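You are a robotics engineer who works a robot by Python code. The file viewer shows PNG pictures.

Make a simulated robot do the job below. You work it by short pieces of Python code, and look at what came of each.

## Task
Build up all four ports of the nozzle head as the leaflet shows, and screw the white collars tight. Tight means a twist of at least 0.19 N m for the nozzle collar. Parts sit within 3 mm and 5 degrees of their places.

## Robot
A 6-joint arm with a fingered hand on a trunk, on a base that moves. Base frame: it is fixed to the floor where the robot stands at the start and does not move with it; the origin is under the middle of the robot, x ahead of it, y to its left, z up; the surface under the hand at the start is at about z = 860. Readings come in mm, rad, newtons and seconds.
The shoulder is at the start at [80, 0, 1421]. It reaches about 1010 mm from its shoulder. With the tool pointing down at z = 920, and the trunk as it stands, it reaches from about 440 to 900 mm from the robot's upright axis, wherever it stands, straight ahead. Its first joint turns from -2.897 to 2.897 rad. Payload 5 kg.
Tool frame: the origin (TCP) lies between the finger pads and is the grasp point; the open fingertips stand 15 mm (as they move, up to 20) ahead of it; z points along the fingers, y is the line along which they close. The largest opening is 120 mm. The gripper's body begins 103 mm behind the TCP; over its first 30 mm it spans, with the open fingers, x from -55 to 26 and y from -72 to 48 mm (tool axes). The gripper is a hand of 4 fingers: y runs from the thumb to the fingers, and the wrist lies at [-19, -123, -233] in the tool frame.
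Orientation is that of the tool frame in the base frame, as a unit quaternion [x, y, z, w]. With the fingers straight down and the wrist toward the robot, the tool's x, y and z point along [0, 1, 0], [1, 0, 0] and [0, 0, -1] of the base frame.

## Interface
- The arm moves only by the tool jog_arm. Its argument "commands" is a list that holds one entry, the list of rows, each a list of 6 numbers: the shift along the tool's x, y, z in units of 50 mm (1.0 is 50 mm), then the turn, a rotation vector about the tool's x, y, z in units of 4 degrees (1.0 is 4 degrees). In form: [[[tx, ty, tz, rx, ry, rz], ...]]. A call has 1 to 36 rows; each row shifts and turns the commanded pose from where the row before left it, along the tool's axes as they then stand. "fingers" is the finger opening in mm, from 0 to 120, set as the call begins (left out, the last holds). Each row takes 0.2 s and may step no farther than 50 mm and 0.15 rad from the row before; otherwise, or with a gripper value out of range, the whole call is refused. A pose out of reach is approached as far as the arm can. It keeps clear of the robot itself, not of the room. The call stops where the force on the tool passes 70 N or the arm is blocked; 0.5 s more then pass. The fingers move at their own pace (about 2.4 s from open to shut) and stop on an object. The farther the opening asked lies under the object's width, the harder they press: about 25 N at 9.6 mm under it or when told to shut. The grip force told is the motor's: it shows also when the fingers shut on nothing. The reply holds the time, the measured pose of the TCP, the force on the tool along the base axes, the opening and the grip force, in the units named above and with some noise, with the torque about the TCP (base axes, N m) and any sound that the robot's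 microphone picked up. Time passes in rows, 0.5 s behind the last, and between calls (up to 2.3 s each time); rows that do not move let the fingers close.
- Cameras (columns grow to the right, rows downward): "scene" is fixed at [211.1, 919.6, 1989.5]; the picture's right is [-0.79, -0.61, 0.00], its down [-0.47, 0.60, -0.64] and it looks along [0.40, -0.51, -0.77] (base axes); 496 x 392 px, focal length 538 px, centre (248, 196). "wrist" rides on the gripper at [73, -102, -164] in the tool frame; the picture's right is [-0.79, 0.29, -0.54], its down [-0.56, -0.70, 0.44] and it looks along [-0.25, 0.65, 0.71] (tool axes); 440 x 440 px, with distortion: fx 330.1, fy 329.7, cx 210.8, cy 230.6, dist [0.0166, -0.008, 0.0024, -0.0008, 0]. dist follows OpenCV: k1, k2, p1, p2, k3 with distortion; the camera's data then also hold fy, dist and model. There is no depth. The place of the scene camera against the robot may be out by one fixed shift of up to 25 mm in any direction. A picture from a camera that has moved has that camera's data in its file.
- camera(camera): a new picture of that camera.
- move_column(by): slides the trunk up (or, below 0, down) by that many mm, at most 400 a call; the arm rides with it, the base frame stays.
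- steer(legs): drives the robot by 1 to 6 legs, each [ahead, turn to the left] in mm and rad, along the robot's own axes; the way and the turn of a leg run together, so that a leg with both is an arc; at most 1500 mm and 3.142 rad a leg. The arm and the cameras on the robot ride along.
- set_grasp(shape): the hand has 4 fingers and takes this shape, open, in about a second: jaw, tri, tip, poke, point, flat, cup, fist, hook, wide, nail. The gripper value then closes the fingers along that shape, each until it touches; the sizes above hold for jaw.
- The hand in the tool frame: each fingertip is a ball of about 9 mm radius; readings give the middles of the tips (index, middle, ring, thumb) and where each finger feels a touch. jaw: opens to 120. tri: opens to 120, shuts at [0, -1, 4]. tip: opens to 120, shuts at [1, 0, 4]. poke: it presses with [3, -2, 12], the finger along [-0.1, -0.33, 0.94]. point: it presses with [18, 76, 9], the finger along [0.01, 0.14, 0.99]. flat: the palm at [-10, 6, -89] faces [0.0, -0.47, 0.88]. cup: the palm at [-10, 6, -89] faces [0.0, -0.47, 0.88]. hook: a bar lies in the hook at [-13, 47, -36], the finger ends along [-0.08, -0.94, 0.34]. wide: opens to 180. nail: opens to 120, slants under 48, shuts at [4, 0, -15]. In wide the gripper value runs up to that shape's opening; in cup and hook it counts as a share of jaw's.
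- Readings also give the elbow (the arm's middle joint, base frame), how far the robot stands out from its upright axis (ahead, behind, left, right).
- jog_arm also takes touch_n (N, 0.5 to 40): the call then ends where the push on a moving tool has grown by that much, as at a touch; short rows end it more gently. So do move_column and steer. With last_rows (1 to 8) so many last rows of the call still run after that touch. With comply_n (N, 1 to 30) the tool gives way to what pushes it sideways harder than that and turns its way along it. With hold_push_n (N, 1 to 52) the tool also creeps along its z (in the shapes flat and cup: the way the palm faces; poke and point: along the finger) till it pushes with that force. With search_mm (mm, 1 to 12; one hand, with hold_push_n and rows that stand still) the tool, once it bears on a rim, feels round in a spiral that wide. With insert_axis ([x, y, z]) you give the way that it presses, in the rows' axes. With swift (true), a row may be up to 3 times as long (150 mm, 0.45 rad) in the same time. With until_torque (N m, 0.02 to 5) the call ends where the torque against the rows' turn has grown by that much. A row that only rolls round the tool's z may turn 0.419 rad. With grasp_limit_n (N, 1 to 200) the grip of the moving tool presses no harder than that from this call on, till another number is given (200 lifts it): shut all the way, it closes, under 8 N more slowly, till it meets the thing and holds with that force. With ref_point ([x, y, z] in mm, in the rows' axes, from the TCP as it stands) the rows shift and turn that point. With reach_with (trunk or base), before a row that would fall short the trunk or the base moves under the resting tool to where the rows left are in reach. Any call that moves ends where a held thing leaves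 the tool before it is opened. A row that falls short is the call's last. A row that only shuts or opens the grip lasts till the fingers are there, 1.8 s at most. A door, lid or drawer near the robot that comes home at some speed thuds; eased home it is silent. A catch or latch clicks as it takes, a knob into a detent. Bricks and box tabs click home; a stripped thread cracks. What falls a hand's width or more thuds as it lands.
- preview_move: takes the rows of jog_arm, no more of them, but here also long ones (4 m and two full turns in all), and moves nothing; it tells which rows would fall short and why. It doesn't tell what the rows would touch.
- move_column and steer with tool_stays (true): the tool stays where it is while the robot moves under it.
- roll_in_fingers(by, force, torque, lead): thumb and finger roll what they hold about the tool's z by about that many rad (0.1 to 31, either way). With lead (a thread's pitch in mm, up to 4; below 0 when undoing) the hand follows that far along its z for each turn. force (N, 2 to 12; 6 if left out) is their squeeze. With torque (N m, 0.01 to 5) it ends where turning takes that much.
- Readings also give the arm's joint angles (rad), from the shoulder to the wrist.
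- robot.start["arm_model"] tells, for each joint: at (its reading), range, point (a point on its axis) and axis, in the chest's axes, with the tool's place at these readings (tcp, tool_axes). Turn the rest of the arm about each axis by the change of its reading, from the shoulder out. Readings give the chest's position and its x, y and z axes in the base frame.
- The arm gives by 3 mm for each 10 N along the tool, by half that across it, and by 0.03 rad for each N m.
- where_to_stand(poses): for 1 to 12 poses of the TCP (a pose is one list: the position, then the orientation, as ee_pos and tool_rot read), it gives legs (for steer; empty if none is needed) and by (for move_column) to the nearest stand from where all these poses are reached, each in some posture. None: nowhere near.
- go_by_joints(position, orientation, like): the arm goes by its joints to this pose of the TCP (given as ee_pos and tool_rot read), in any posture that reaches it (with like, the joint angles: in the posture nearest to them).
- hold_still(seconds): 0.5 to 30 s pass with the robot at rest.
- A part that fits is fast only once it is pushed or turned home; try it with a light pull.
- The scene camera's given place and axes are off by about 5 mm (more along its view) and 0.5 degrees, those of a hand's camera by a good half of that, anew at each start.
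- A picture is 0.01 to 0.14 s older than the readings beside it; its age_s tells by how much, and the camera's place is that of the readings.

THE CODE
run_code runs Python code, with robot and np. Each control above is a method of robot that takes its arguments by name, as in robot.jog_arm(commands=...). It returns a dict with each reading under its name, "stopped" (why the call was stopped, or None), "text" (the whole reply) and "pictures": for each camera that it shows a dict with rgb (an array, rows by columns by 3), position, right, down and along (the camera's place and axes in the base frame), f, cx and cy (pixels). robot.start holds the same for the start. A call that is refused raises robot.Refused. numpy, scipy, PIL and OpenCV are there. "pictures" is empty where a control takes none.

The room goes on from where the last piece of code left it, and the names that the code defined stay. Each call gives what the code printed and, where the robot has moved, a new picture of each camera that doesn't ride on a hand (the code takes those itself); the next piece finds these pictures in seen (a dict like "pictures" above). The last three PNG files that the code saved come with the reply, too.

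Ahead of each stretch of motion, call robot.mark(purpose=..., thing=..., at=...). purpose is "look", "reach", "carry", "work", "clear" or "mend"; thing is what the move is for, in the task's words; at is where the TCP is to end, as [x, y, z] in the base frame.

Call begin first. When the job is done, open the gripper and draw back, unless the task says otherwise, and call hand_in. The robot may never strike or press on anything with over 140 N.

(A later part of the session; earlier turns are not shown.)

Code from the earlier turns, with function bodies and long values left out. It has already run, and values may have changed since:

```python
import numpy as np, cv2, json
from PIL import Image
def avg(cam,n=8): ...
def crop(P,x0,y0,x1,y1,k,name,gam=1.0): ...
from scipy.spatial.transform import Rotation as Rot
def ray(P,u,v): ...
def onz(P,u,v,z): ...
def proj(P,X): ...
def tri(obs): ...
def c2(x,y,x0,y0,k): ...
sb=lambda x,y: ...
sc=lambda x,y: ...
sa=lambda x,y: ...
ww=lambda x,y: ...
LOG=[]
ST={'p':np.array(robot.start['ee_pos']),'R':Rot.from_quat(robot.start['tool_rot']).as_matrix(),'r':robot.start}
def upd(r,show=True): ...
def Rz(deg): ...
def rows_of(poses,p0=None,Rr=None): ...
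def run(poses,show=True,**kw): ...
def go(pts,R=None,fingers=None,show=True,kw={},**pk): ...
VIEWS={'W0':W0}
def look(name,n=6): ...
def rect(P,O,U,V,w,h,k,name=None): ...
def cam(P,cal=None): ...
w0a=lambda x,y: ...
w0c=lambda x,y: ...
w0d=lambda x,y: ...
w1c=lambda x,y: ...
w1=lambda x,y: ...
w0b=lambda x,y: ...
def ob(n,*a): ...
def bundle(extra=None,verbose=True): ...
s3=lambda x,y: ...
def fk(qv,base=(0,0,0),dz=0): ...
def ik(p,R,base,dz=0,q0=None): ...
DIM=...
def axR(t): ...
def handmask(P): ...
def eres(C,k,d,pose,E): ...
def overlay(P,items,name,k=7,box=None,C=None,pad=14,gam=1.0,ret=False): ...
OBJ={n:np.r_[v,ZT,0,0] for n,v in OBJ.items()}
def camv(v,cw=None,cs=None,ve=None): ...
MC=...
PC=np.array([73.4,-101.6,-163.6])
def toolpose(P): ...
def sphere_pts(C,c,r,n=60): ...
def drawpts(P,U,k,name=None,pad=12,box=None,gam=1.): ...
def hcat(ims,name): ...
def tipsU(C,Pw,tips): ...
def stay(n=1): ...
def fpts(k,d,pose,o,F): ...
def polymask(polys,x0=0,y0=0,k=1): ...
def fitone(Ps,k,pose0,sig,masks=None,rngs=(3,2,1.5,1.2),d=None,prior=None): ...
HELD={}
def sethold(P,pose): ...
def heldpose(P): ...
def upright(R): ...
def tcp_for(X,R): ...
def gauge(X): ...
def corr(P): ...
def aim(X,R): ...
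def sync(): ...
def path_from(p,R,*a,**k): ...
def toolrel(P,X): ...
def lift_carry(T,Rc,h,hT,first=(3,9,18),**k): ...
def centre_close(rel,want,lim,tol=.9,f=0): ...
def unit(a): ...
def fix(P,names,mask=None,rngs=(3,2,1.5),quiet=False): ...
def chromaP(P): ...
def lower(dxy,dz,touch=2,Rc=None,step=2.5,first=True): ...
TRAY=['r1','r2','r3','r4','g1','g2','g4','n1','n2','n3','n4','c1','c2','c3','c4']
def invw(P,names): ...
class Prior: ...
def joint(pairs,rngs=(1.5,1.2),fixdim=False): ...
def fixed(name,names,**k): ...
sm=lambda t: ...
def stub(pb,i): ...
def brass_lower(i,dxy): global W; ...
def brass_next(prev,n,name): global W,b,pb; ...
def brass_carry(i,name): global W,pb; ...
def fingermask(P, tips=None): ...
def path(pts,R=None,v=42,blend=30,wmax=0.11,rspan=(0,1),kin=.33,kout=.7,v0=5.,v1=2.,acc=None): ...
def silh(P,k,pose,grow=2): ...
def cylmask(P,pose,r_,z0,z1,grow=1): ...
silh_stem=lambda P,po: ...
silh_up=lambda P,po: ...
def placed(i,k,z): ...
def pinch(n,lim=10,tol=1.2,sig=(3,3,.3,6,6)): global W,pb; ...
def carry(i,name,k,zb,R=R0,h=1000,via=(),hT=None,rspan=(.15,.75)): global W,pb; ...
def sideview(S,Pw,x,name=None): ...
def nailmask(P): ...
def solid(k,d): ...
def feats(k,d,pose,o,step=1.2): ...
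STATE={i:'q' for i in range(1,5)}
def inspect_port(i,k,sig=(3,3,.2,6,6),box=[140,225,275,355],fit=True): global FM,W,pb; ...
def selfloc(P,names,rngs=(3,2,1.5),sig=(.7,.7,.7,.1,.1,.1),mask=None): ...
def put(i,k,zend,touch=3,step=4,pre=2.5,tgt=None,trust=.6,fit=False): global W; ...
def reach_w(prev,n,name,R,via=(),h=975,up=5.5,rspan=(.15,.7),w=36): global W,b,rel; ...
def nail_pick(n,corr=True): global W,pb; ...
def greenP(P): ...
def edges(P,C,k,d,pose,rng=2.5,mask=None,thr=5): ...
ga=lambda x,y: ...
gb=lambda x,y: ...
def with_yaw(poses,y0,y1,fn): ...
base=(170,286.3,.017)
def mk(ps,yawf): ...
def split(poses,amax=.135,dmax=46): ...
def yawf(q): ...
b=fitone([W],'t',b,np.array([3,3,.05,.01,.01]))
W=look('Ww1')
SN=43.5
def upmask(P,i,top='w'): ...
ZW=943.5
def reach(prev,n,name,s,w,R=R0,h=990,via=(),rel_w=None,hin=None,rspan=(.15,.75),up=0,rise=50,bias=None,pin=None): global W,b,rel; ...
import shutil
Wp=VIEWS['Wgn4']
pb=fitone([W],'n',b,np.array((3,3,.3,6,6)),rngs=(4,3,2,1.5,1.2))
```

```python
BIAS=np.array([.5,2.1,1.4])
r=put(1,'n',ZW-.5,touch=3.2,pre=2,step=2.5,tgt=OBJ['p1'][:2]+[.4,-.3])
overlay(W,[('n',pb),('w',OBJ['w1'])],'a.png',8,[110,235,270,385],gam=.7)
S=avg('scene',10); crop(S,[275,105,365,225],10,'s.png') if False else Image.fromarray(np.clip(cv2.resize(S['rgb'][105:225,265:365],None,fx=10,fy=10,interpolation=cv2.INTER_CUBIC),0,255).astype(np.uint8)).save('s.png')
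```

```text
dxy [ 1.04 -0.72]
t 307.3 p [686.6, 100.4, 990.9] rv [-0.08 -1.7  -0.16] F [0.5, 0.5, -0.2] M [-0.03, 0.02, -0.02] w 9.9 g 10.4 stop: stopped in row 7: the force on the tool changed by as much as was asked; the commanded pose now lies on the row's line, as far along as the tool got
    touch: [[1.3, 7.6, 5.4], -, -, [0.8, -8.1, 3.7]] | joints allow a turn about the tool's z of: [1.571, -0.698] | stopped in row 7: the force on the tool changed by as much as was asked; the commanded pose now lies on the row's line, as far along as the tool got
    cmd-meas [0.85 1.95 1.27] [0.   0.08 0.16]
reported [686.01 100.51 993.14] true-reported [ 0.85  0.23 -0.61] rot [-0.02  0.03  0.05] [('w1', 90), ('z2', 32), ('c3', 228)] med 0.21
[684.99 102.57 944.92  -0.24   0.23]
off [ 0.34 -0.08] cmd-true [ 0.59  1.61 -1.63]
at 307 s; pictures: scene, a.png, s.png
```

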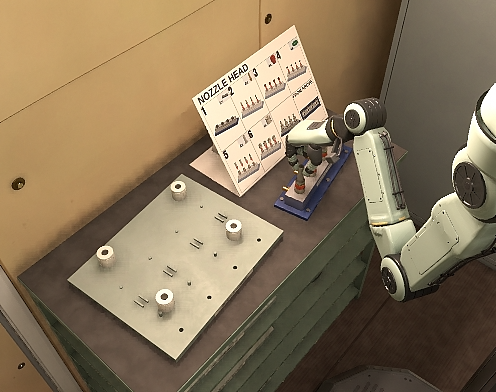

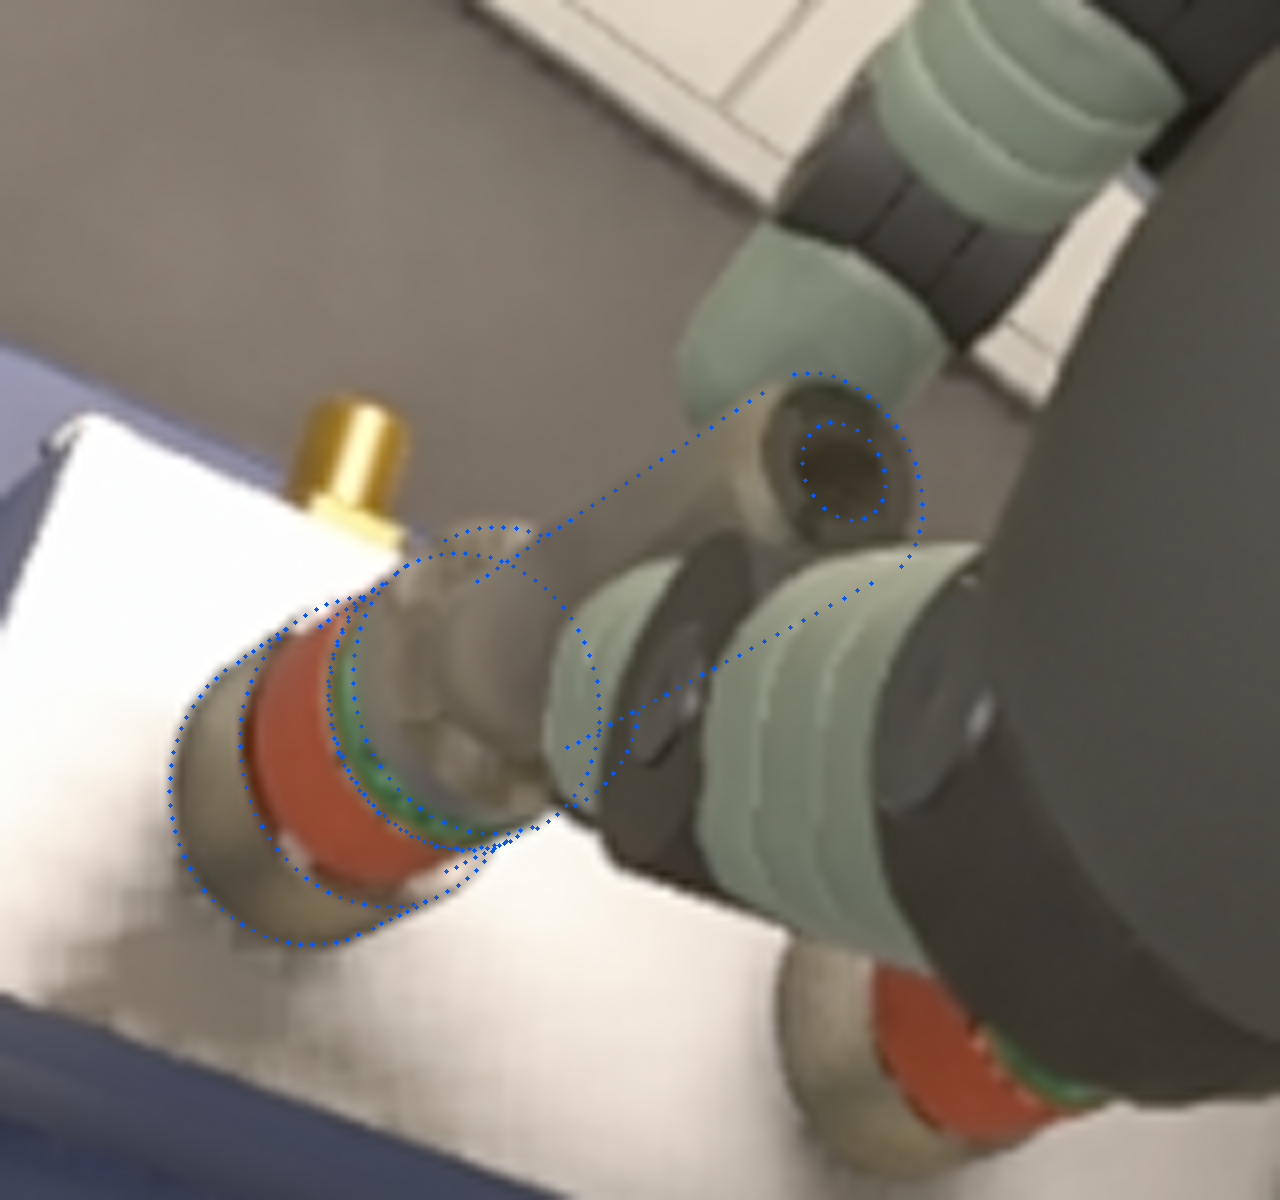

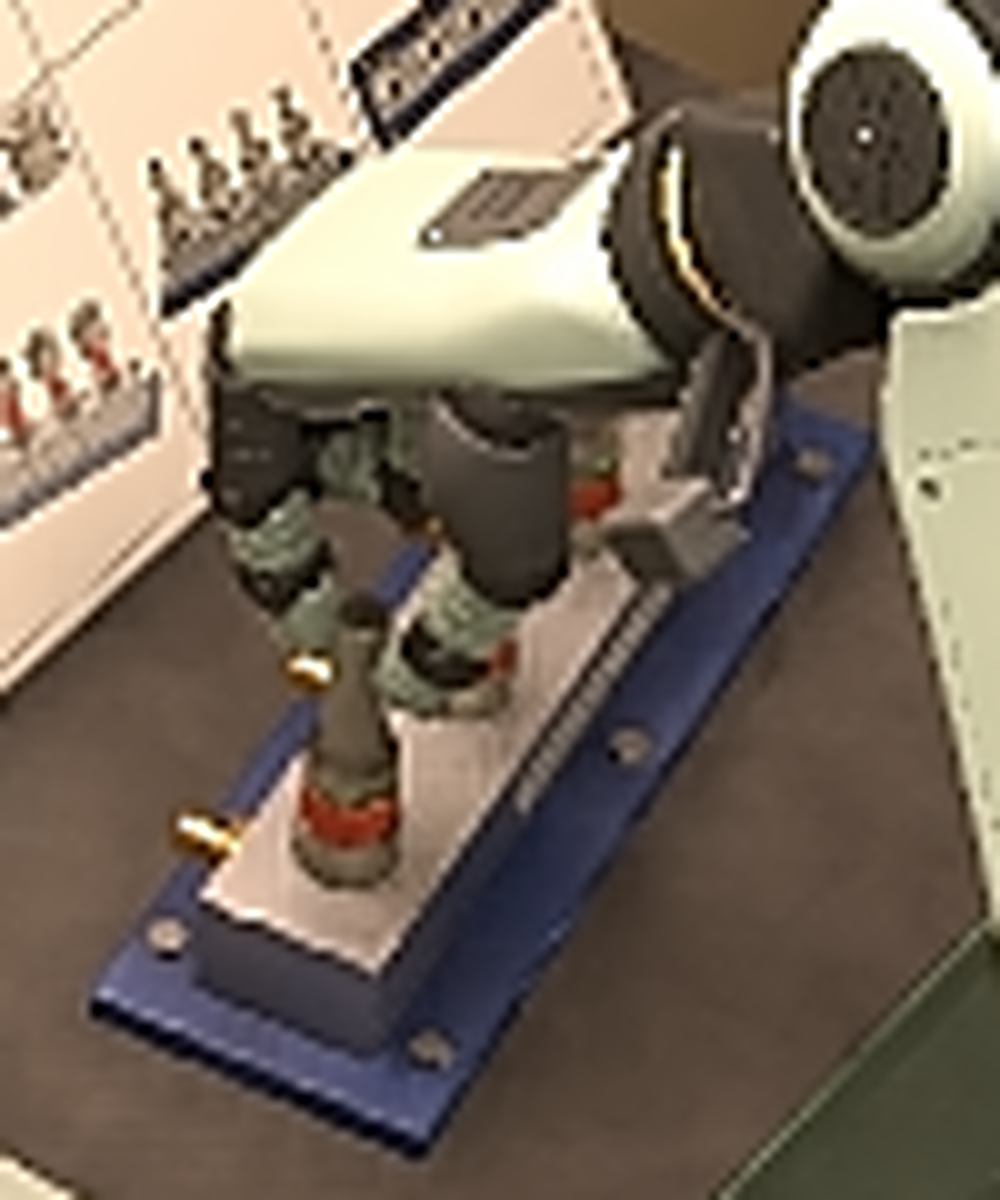

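```python
STATE[1]='z'; ST['cp'][2]=ST['p'][2]+2.5
robot.mark(purpose='clear',thing='grey nozzle on port 1',at=(ST['cp']+[0,0,30]).tolist())
r=upd(robot.set_grasp(shape='tri')); print(r['fingertips'])
W=look('Wz1'); W['mask']=fingermask(W); fix(W,['z1','c3'])
print(ST['cp']-toolpose(W)[0])
hcat([overlay(W,[('z',OBJ['z1']),('z',OBJ['z2'])],None,6,[110,225,290,395],gam=.7,ret=True),np.clip(cv2.resize(W['rgb'],(1020,1020),interpolation=cv2.INTER_CUBIC),0,255).astype(np.uint8)],'a.png')
S=avg('scene',10); Image.fromarray(np.clip(cv2.resize(S['rgb'][105:225,265:365],None,fx=10,fy=10,interpolation=cv2.INTER_CUBIC),0,255).astype(np.uint8)).save('s.png')
for dz in (0,60):
  for i in (1,4):
    for z in (948,962,1040):
        ok=[y for y in range(-50,91,10) if ik(np.r_[OBJ['p%d'%i][:2],z],Rz(y),base,dz)[1]<.1]; print(dz,i,z,min(ok),max(ok))
```

```text
t 308.2 p [686.7, 100.4, 990.6] rv [-0.08 -1.7  -0.16] F [0.3, -0.7, -0.5] M [0.0, 0.0, -0.01] w 110.1 g 0.0 stop: None
[[8.9, 63.1, 6.3], [-11.3, 64.3, 5.1], [-32.7, -8.7, -66.9], [0.3, -65.7, 3.6]]
reported [686.04 100.54 992.85] true-reported [ 0.19  0.02 -0.25] rot [0.   0.03 0.05] [('z1', 266), ('c3', 224)] med 0.26
[1.22 1.79 0.8 ]
0 1 948 -50 50
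0 1 962 -50 50
0 1 1040 -50 20
0 4 948 -50 90
0 4 962 -50 70
0 4 1040 -50 40
60 1 948 -50 70
60 1 962 -50 60
60 1 1040 -50 40
60 4 948 -50 80
60 4 962 -50 80
60 4 1040 -50 60
at 308 s; pictures: scene, s.png
```

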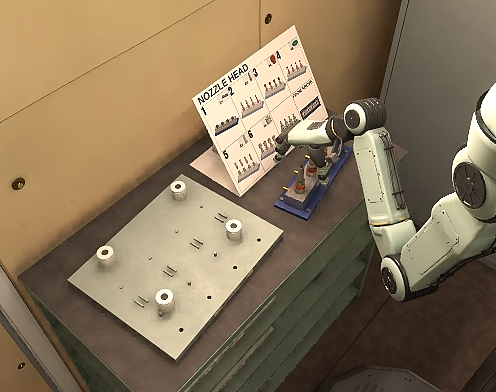

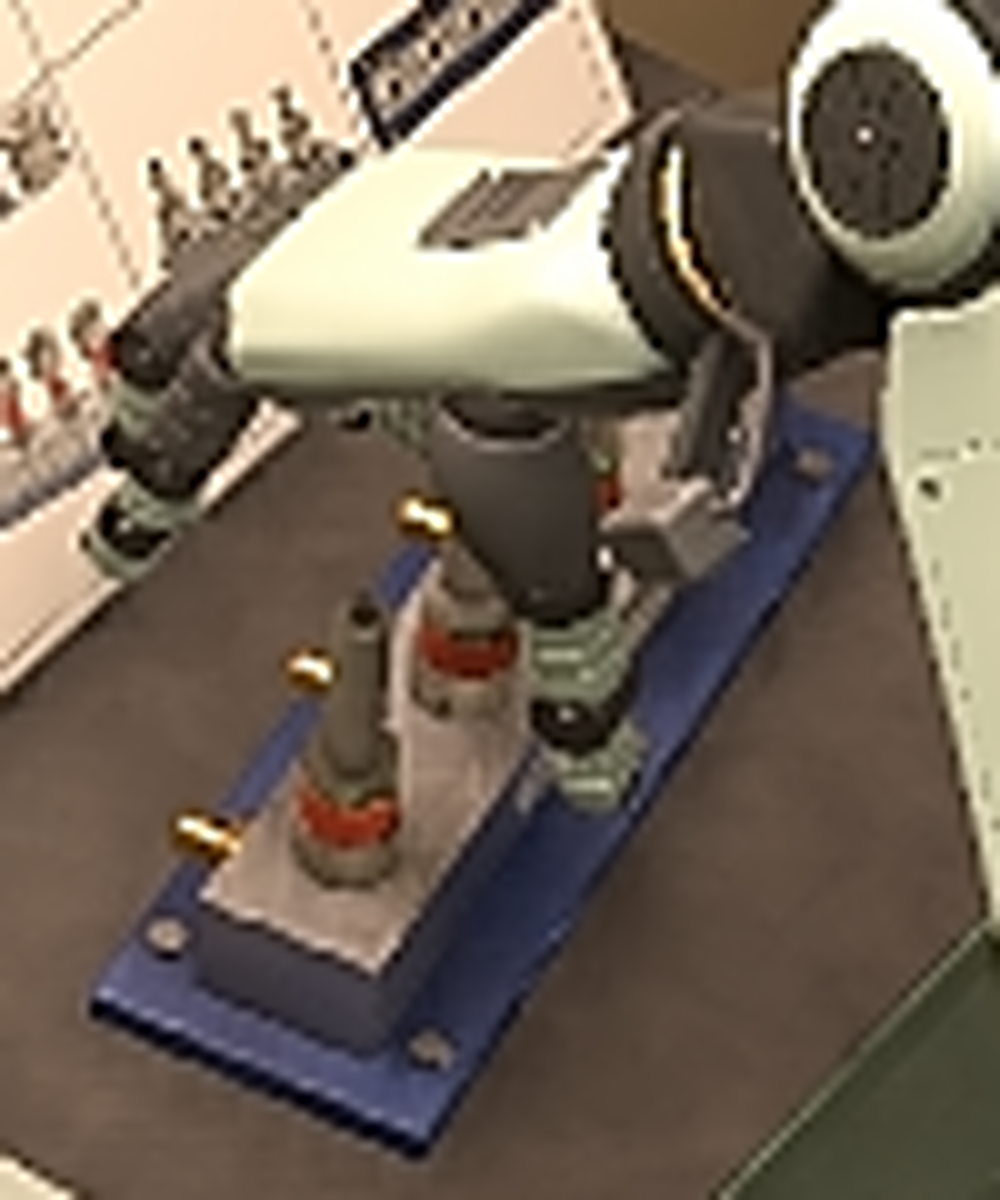

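View /tmp/a.png

```text
The path /tmp/a.png does not exist. Please provide a valid path.
```

```python
hcat([overlay(W,[('z',OBJ['z1']),('z',OBJ['z2'])],None,6,[110,225,290,395],gam=.7,ret=True),np.clip(cv2.resize(W['rgb'],(1020,1020),interpolation=cv2.INTER_CUBIC),0,255).astype(np.uint8)],'c.png')
```

```text
at 308 s; pictures: none, as the robot has not moved
```

```python
import os
print(os.getcwd(),[(f,os.path.getsize(f)) for f in os.listdir('.') if f in('a.png','c.png','s.png')])
overlay(W,[('z',OBJ['z1']),('z',OBJ['z2'])],'a.png',6,[110,225,290,395],gam=.7)
Image.fromarray(np.clip(cv2.resize(W['rgb'],(1100,1100),interpolation=cv2.INTER_CUBIC),0,255).astype(np.uint8)).save('w.png')
```

```text
/workdir/runs/start0 [('a.png', 1462832), ('c.png', 1462832), ('s.png', 825848)]
at 308 s; pictures: a.png, w.png
```

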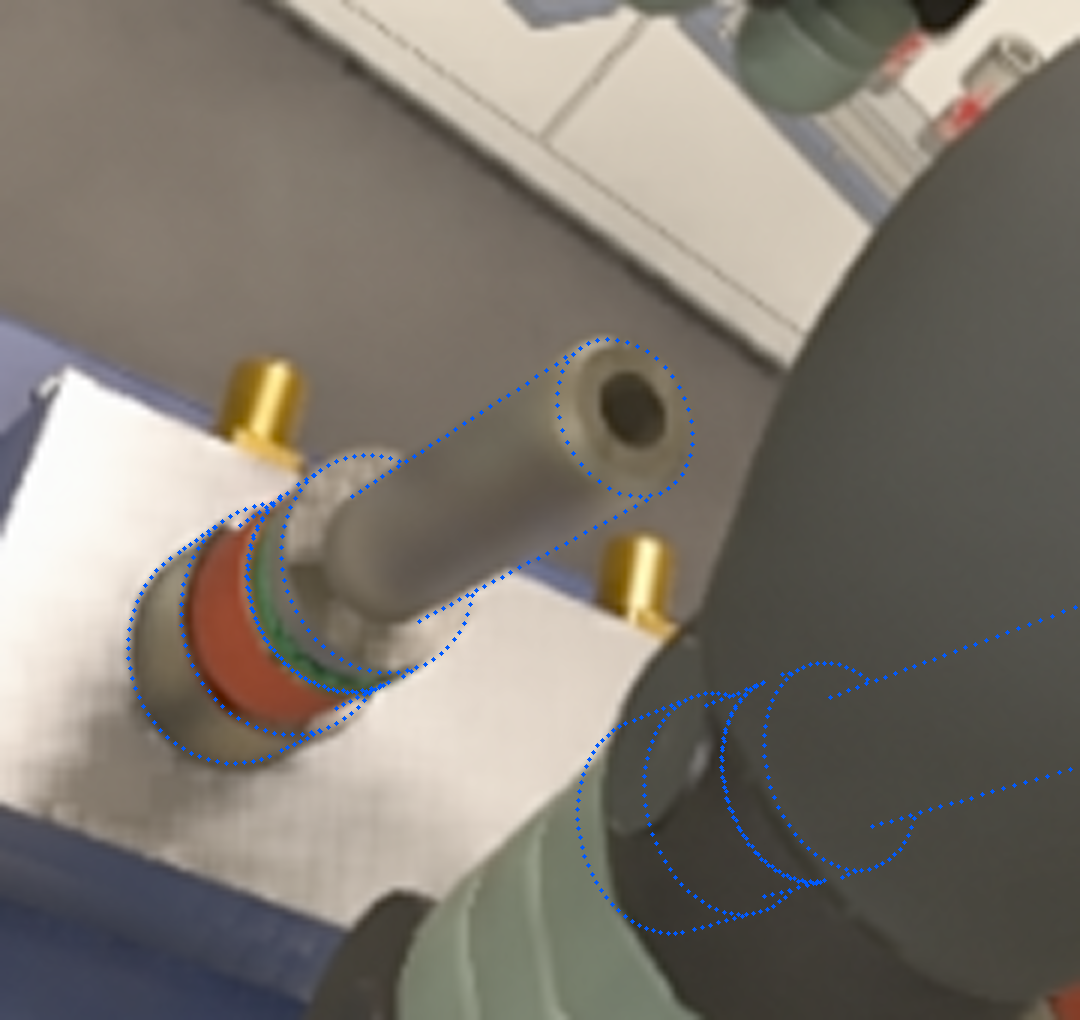

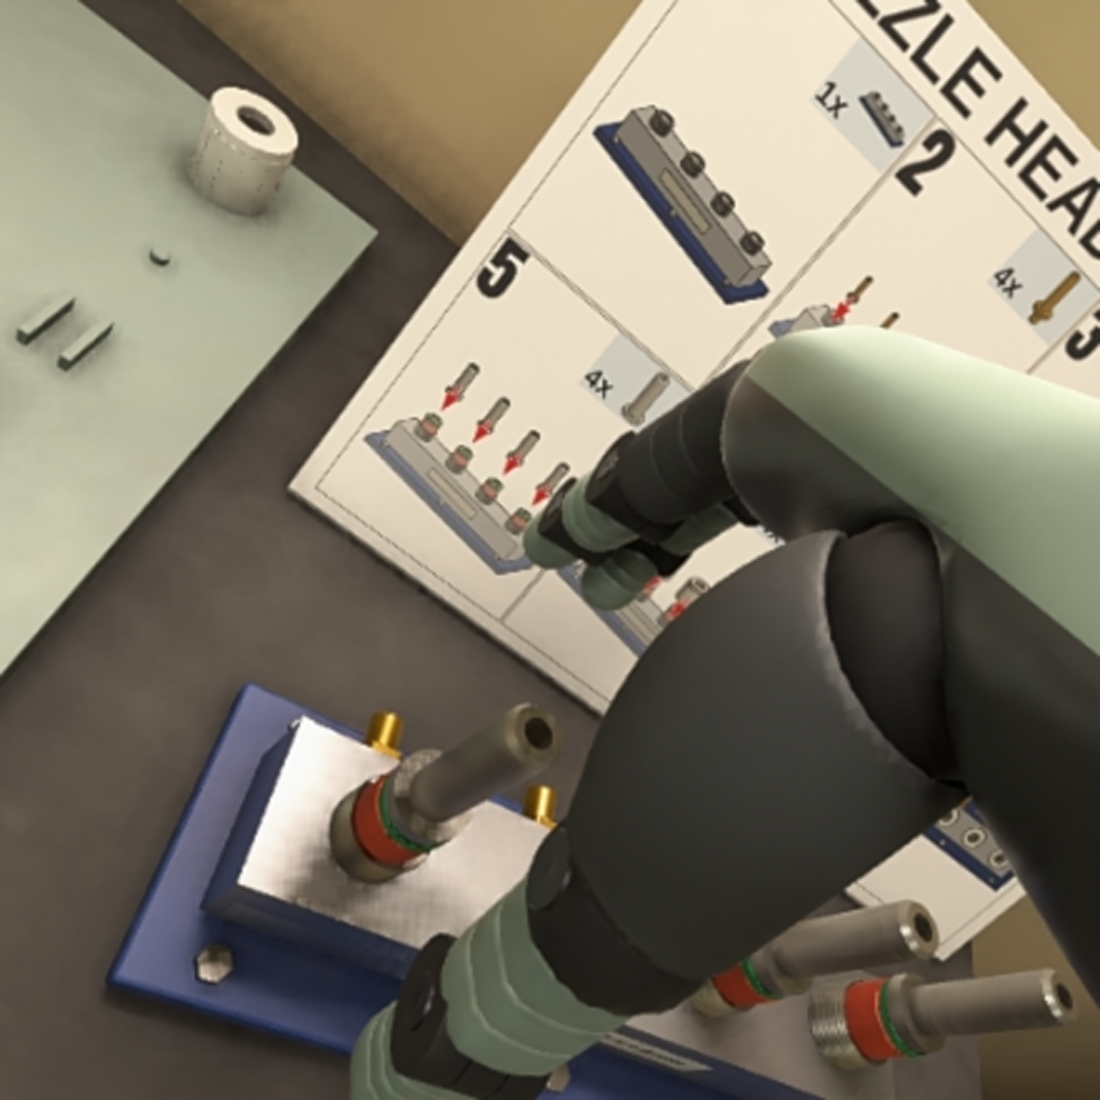

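```python
V=avg('wrist',16)
for k in ('position','right','down','along'): V[k]=W[k].copy()
C=cam(V); c=OBJ['p4'][:3]; d=unit(np.r_[(C['position']-c)[:2],0])
zs=np.arange(0,17,.1); prof=0
from scipy.ndimage import map_coordinates
for a in np.radians(np.arange(-20,21,4)):
    dd=Rot.from_euler('z',a).apply(d); U=proj(C,c+dd*14+np.outer(zs,[0,0,1])); prof=prof+map_coordinates(V['rgb'].mean(2),[U[:,1],U[:,0]],order=3)
prof/=11; print(np.round(prof[::3]))
f=np.fft.rfft((prof-np.polyval(np.polyfit(zs,prof,3),zs))*np.hanning(len(zs)),2048); fr=np.fft.rfftfreq(2048,.1); k=np.argmax(abs(f)*(fr>.25)); print('pitch',1/fr[k])
Image.fromarray(np.clip(cv2.resize(V['rgb'][380:435,315:385],None,fx=16,fy=16,interpolation=cv2.INTER_CUBIC),0,255).astype(np.uint8)).save('b.png')
CPIN=np.array([.5,-1.2,4.5]); SC=DIM['c']['H']-9
def trimask(P): return fingermask(P)
reach(None,'c1','white collar 1',SC,58,h=985,hin=975,rise=30,bias=[0,2.2,1.],pin=CPIN)
print(ST['r']['fingertips'])
Image.fromarray(np.clip(cv2.resize(W['rgb'],(1100,1100),interpolation=cv2.INTER_CUBIC),0,255).astype(np.uint8)).save('w.png')
```

```text
[ 84.  80.  79.  79.  82.  86.  89.  90.  90.  89.  88.  88.  89.  91.  94.  97.  99. 101. 101.  99.  97.  95.  95.  96.  99. 102. 104. 104. 102. 100.  99.
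  99. 100. 102. 104. 106. 108. 108. 107. 105. 102. 101. 102. 105. 111. 117. 119. 119. 116. 113. 112. 112. 113. 111. 106.  97.  87.]
pitch 2.9681159420289855
t 311.8 p [747.3, 302.4, 910.9] rv [ 0.24 -0.57 -0.32] F [-0.4, 0.4, -0.4] M [0.02, 0.01, -0.01] w 57.9 g 0.3 stop: None
    joints allow a turn about the tool's z of: [1.396, -1.571]
    cmd-meas [-0.51  2.27  1.14] [-0.24  0.57  0.32]
reported [748.5  303.34 910.64] true-reported [ 0.03 -0.75  0.23] rot [-0.03 -0.   -0.08] [('c3', 169), ('c1', 154)] med 0.2
c pose [745.55 302.94 878.19  -0.    -0.  ] sd [0.08 0.08 0.05 0.01 0.01] n [145] med [0.26]
cmd-true [-1.74  2.09  1.17] in tool [ 0.34 -3.02  4.3 ]
[[11.0, 38.2, 4.9], [-11.0, 38.6, 5.2], [-33.0, -8.1, -66.1], [-0.3, -39.5, 4.1]]
at 312 s; pictures: scene, b.png, a.png, w.png
```

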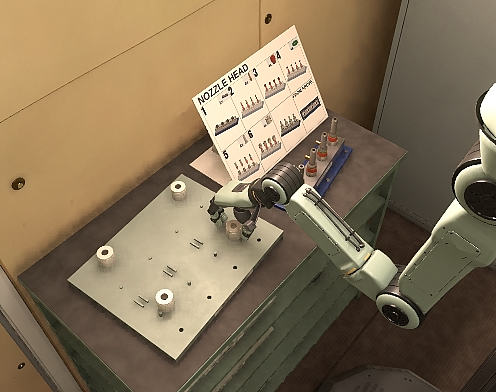

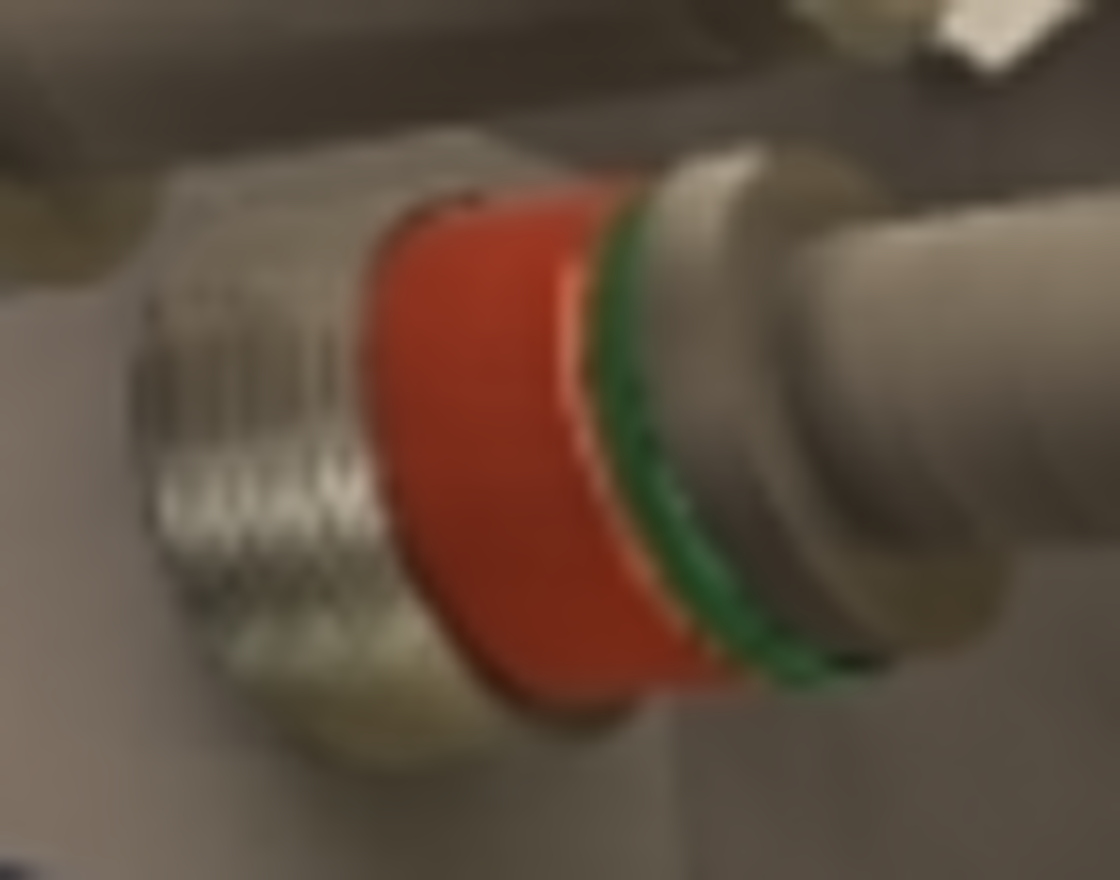

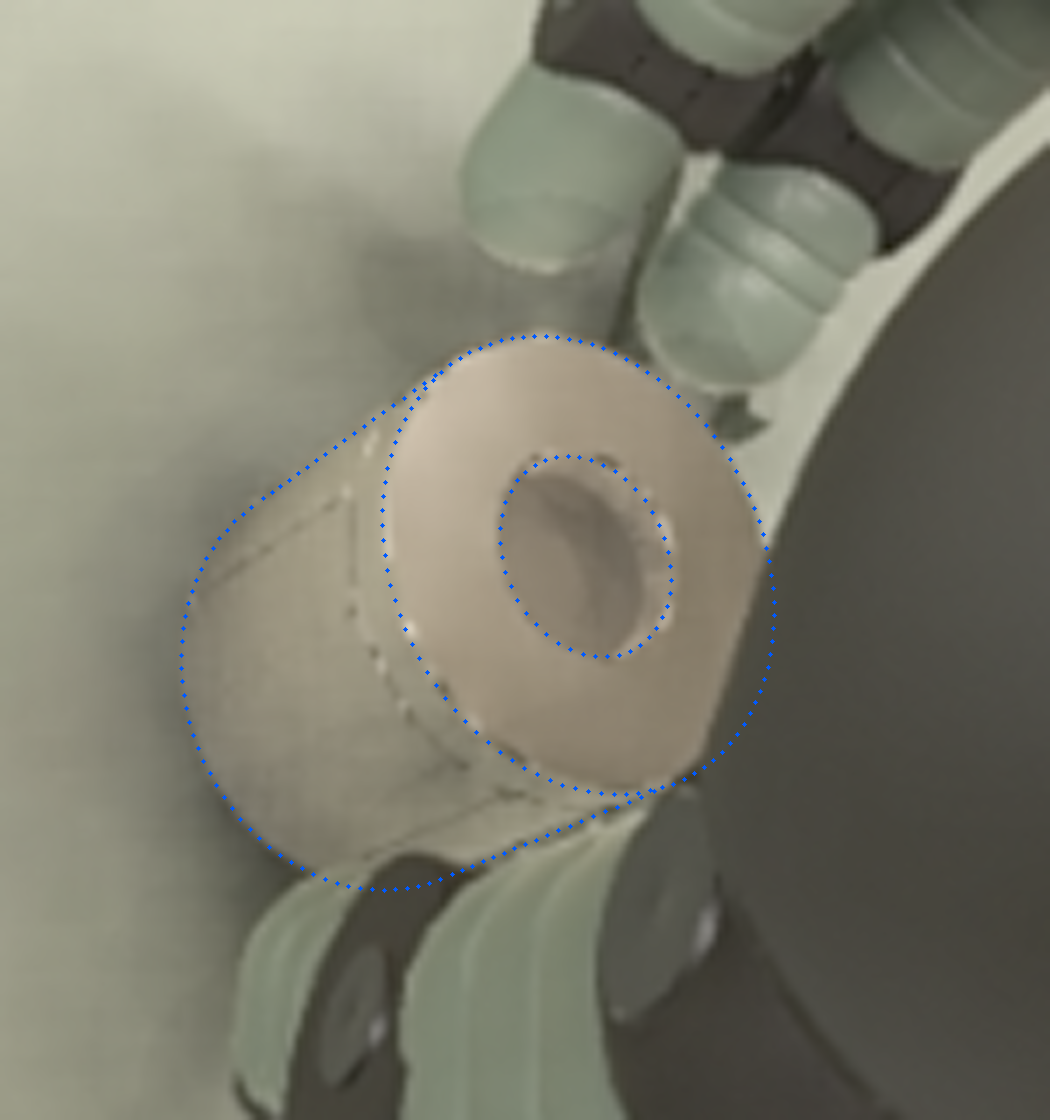

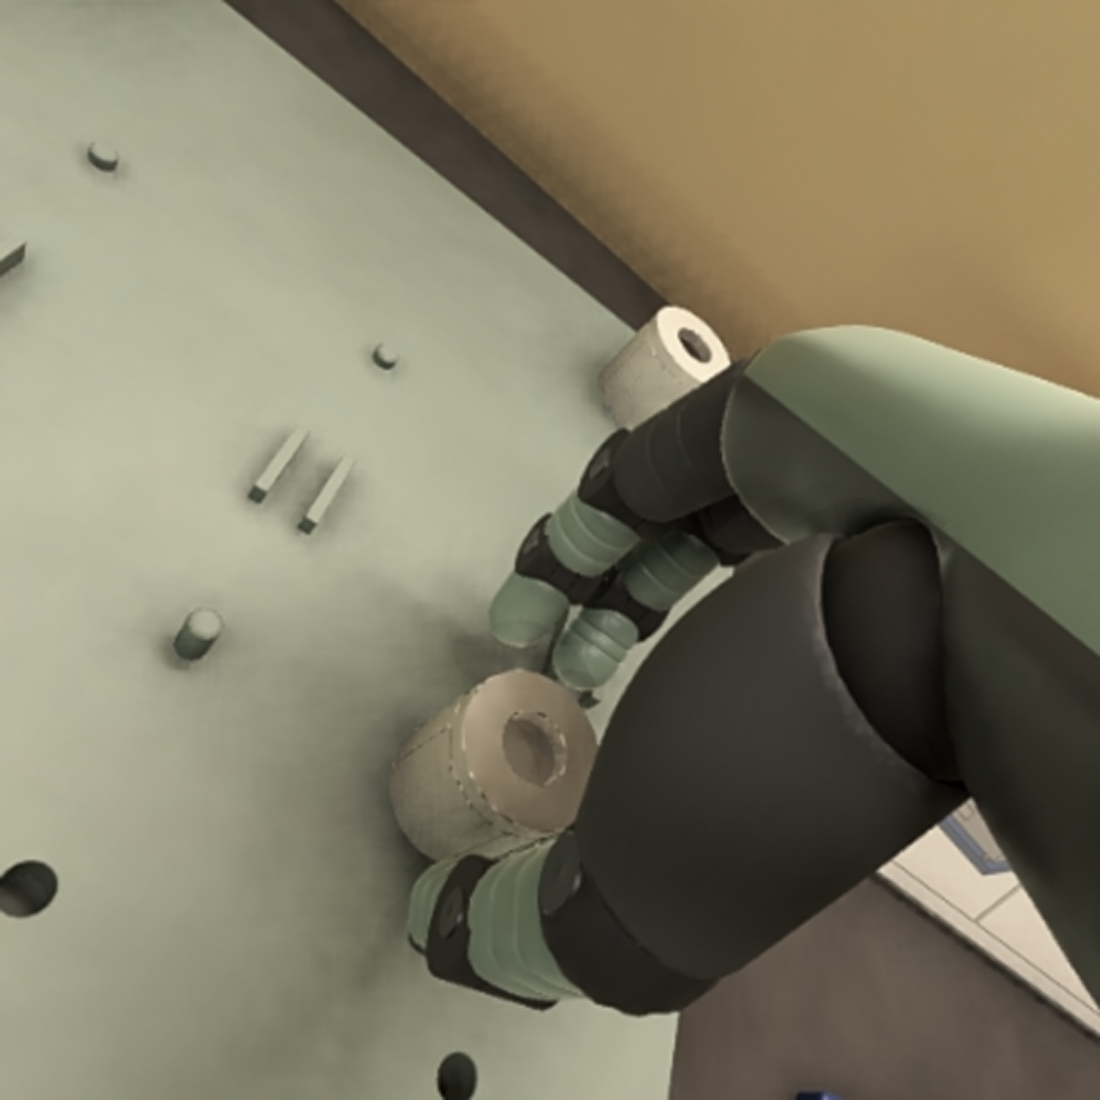

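```python
r=run(stay(1),fingers=0,grasp_limit_n=10); print(r['fingertips'])
W=look('Whc1'); Wp=VIEWS['Wgc1']
for k in ('position','right','down','along'): W[k]=Wp[k].copy()
a=np.clip(cv2.resize(W['rgb'],(1100,1100),interpolation=cv2.INTER_CUBIC),0,255).astype(np.uint8)
Image.fromarray(a).save('w.png')
```

```text
t 313.7 p [747.0, 302.2, 911.3] rv [ 0.24 -0.57 -0.32] F [-0.1, -0.1, 0.4] M [0.02, -0.01, 0.01] w 30.4 g 7.6 stop: None
    mean force: [-0.14, 0.1, 0.28] | touch: [[8.1, 16.7, 5.1], [-7.6, 18.0, 5.1], -, [0.7, -18.9, 3.6]] | joints allow a turn about the tool's z of: [1.396, -1.571]
    cmd-meas [-0.21  2.47  0.74] [-0.24  0.57  0.32]
[[11.8, 22.9, 5.4], [-11.1, 24.1, 4.2], [-33.4, -8.7, -71.2], [-0.8, -26.8, 3.5]]
at 314 s; pictures: scene, w.png
```

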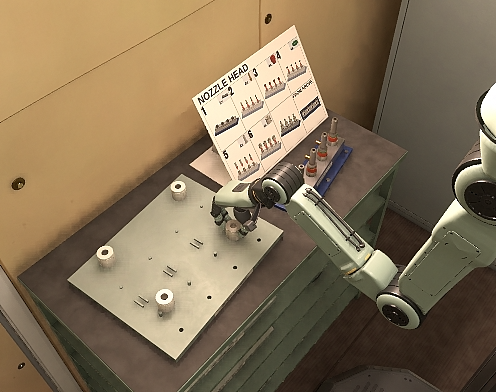

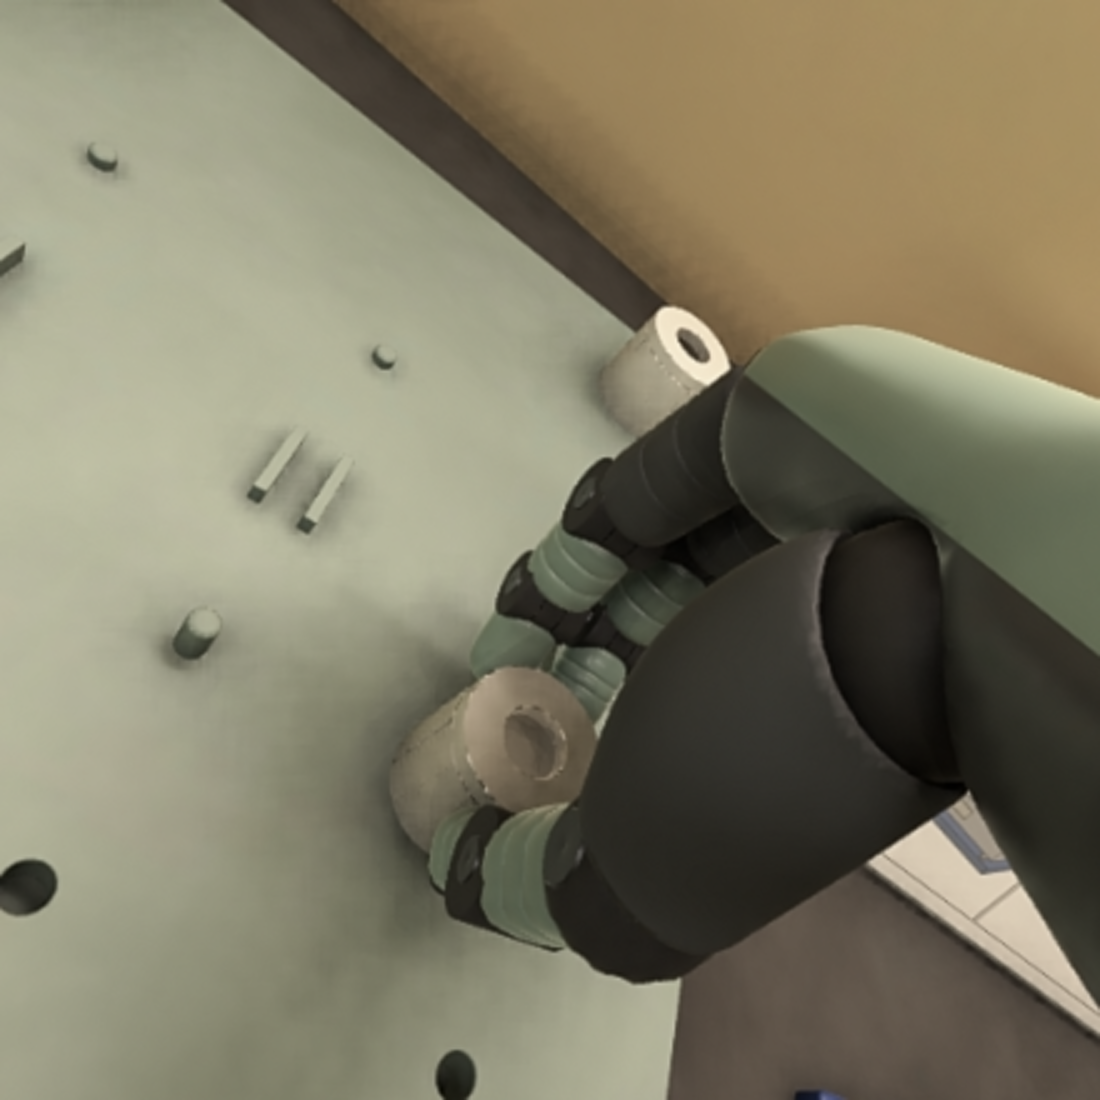

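```python
def trimask(P,tips=None):
    tips=P['tips'] if tips is None else tips
    C0={'position':PC,'right':MC[:,0],'down':MC[:,1],'along':MC[:,2],**{k:P[k] for k in('f','fy','cx','cy','dist')}}
    dt=(proj(C0,tips[3])-proj(C0,[-.8,-26.8,3.5]))[0]*2.5; T=lambda x,y,f=1:np.array([x,y])+f*dt
    th=[[860,318],[750,360],[720,440],[760,540],[700,590],[640,660],T(600,735,.1),T(578,797,.5),T(520,808,.8),T(490,801,.9),T(450,808),T(428,850),T(428,885),T(450,920),T(560,955,.8),T(640,990,.6),T(700,970,.5),[960,800],[1100,1020],[1100,390]]
    idx=[[750,360],[600,455],[560,510],[495,580],[490,620],[520,640],[600,650],[640,660],[760,540]]
    m=np.zeros((440,440),np.uint8)
    for pl in (idx,th): cv2.fillPoly(m,[np.round(np.array(pl)/2.5).astype(np.int32)],1)
    return cv2.dilate(m,np.ones((3,3),np.uint8))>0
MASKFN=trimask; W['mask']=trimask(W)
pb=fitone([W],'c',b,np.array((3,3,.3,6,6)),rngs=(4,3,2,1.5,1.2)); sethold(W,pb)
overlay(W,[('c',pb)],'a.png',9,[140,240,265,365],gam=.7)
```

```text
c pose [746.37 303.53 878.14   0.6    0.63] sd [0.24 0.17 0.26 0.28 0.36] n [143] med [0.28]
held [ 0.88 -2.47 32.71] axis deg [-0.48  1.16]
at 314 s; pictures: a.png
```

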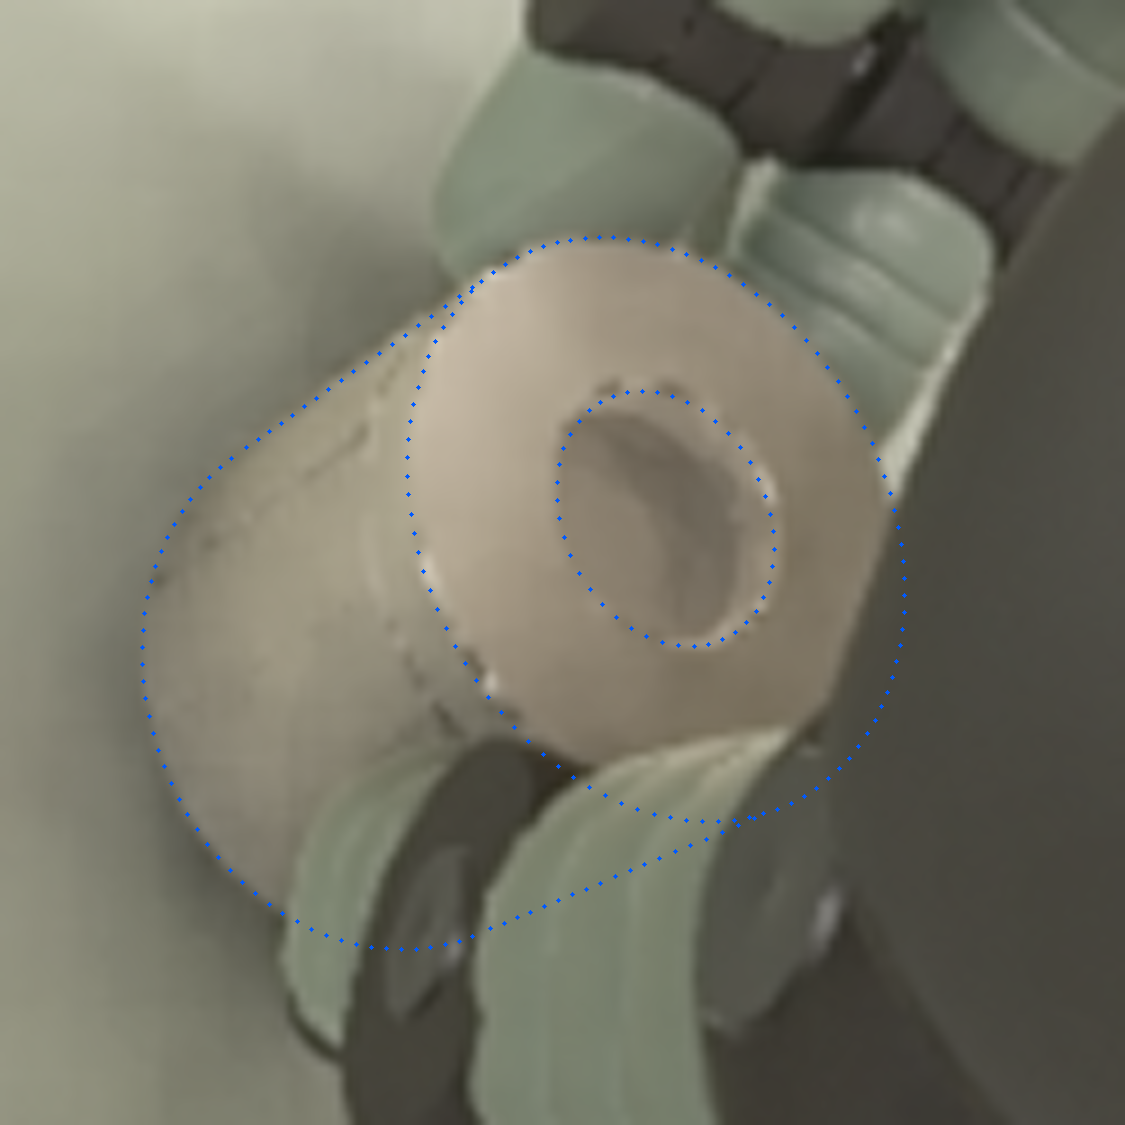

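```python
ZN=ZW+.3+DIM['n']['H']; print(ZN)
def carry_c(i,name,yaw,via,zb=None,bias=None,h=960,hT=1058):
    global pb,W
    assert ST['r']['gripper_force']>3 and 'touch' in ST['r']['text']
    zb=ZN+5 if zb is None else zb
    Rt=upright(Rz(yaw)); T=tcp_for([*OBJ['p%d'%i][:2],zb],Rt)
    robot.mark(purpose='carry',thing='%s to port %d'%(name,i),at=T.tolist())
    p=ST['cp'].copy(); T=T+(BIAS if bias is None else bias)
    o=path([np.r_[p[:2],h],*via,np.r_[T[:2],hT],T],Rt,blend=45,rspan=(.15,.8),v0=4,kin=.36)
    t=robot.preview_move(commands=[rows_of(o)])['text']; assert t.startswith('every'),t
    r=run(o); look_c(i)
def look_c(i,fit=True,sig=(3,3,.2,6,6),box=[95,235,265,395],kind=None):
    global pb,W,FM
    W=look('Wpc%d_%d'%(i,len(LOG))); FM=trimask(W); W['mask']=FM|silh(W,'c',heldpose(W),3)
    fix(W,[STATE[j]+str(j) for j in (i-2,i-1,i,i+1) if 1<=j<=4]+invw(W,TRAY),rngs=(5,3,2,1.5))
    if fit: pb=fitone([W],'c',heldpose(W),np.array(sig),[FM]); sethold(W,pb)
    else: pb=heldpose(W); print(pb)
    top=pb[:3]+axR(pb[3:5])[:,2]*DIM['c']['H']
    print('off bottom',pb[:2]-OBJ['p%d'%i][:2],'top',top[:2]-OBJ['p%d'%i][:2],'cmd-true',ST['cp']-toolpose(W)[0])
    overlay(W,[('c',pb),(kind or 'z',OBJ['p%d'%i])],'a.png',7,box,gam=.7)
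BIAS=np.array([.8,1.9,1.2])
carry_c(1,'white collar 1',18,[np.array([702,165,1056.])])
```

```text
999.358310934214
t 317.0 p [688.1, 102.2, 1036.2] rv [-0.16 -1.63 17.66] F [0.1, -0.1, -0.1] M [0.0, -0.01, 0.03] w 29.5 g 10.4 stop: None
    touch: [[7.7, 16.1, 5.3], [-8.0, 17.9, 5.2], -, [0.1, -18.9, 4.3]] | joints allow a turn about the tool's z of: [1.571, -0.175]
    cmd-meas [-0.75  2.34  2.12] [-0.2   0.38  0.34]
reported [ 686.27  102.03 1036.86] true-reported [ 0.91  0.16 -0.15] rot [ 0.02 -0.06 -0.02] [('z1', 209), ('z2', 200), ('c3', 224)] med 0.27
c pose [ 685.43  103.11 1003.9     1.42   -0.17] sd [0.2  0.13 0.18 0.24 0.28] n [154] med [0.2]
held [ 1.73 -2.29 32.74] axis deg [-1.85  0.98]
off bottom [0.78 0.46] top [ 0.67 -0.47] cmd-true [0.17 2.35 1.61]
at 317 s; pictures: scene, a.png
```

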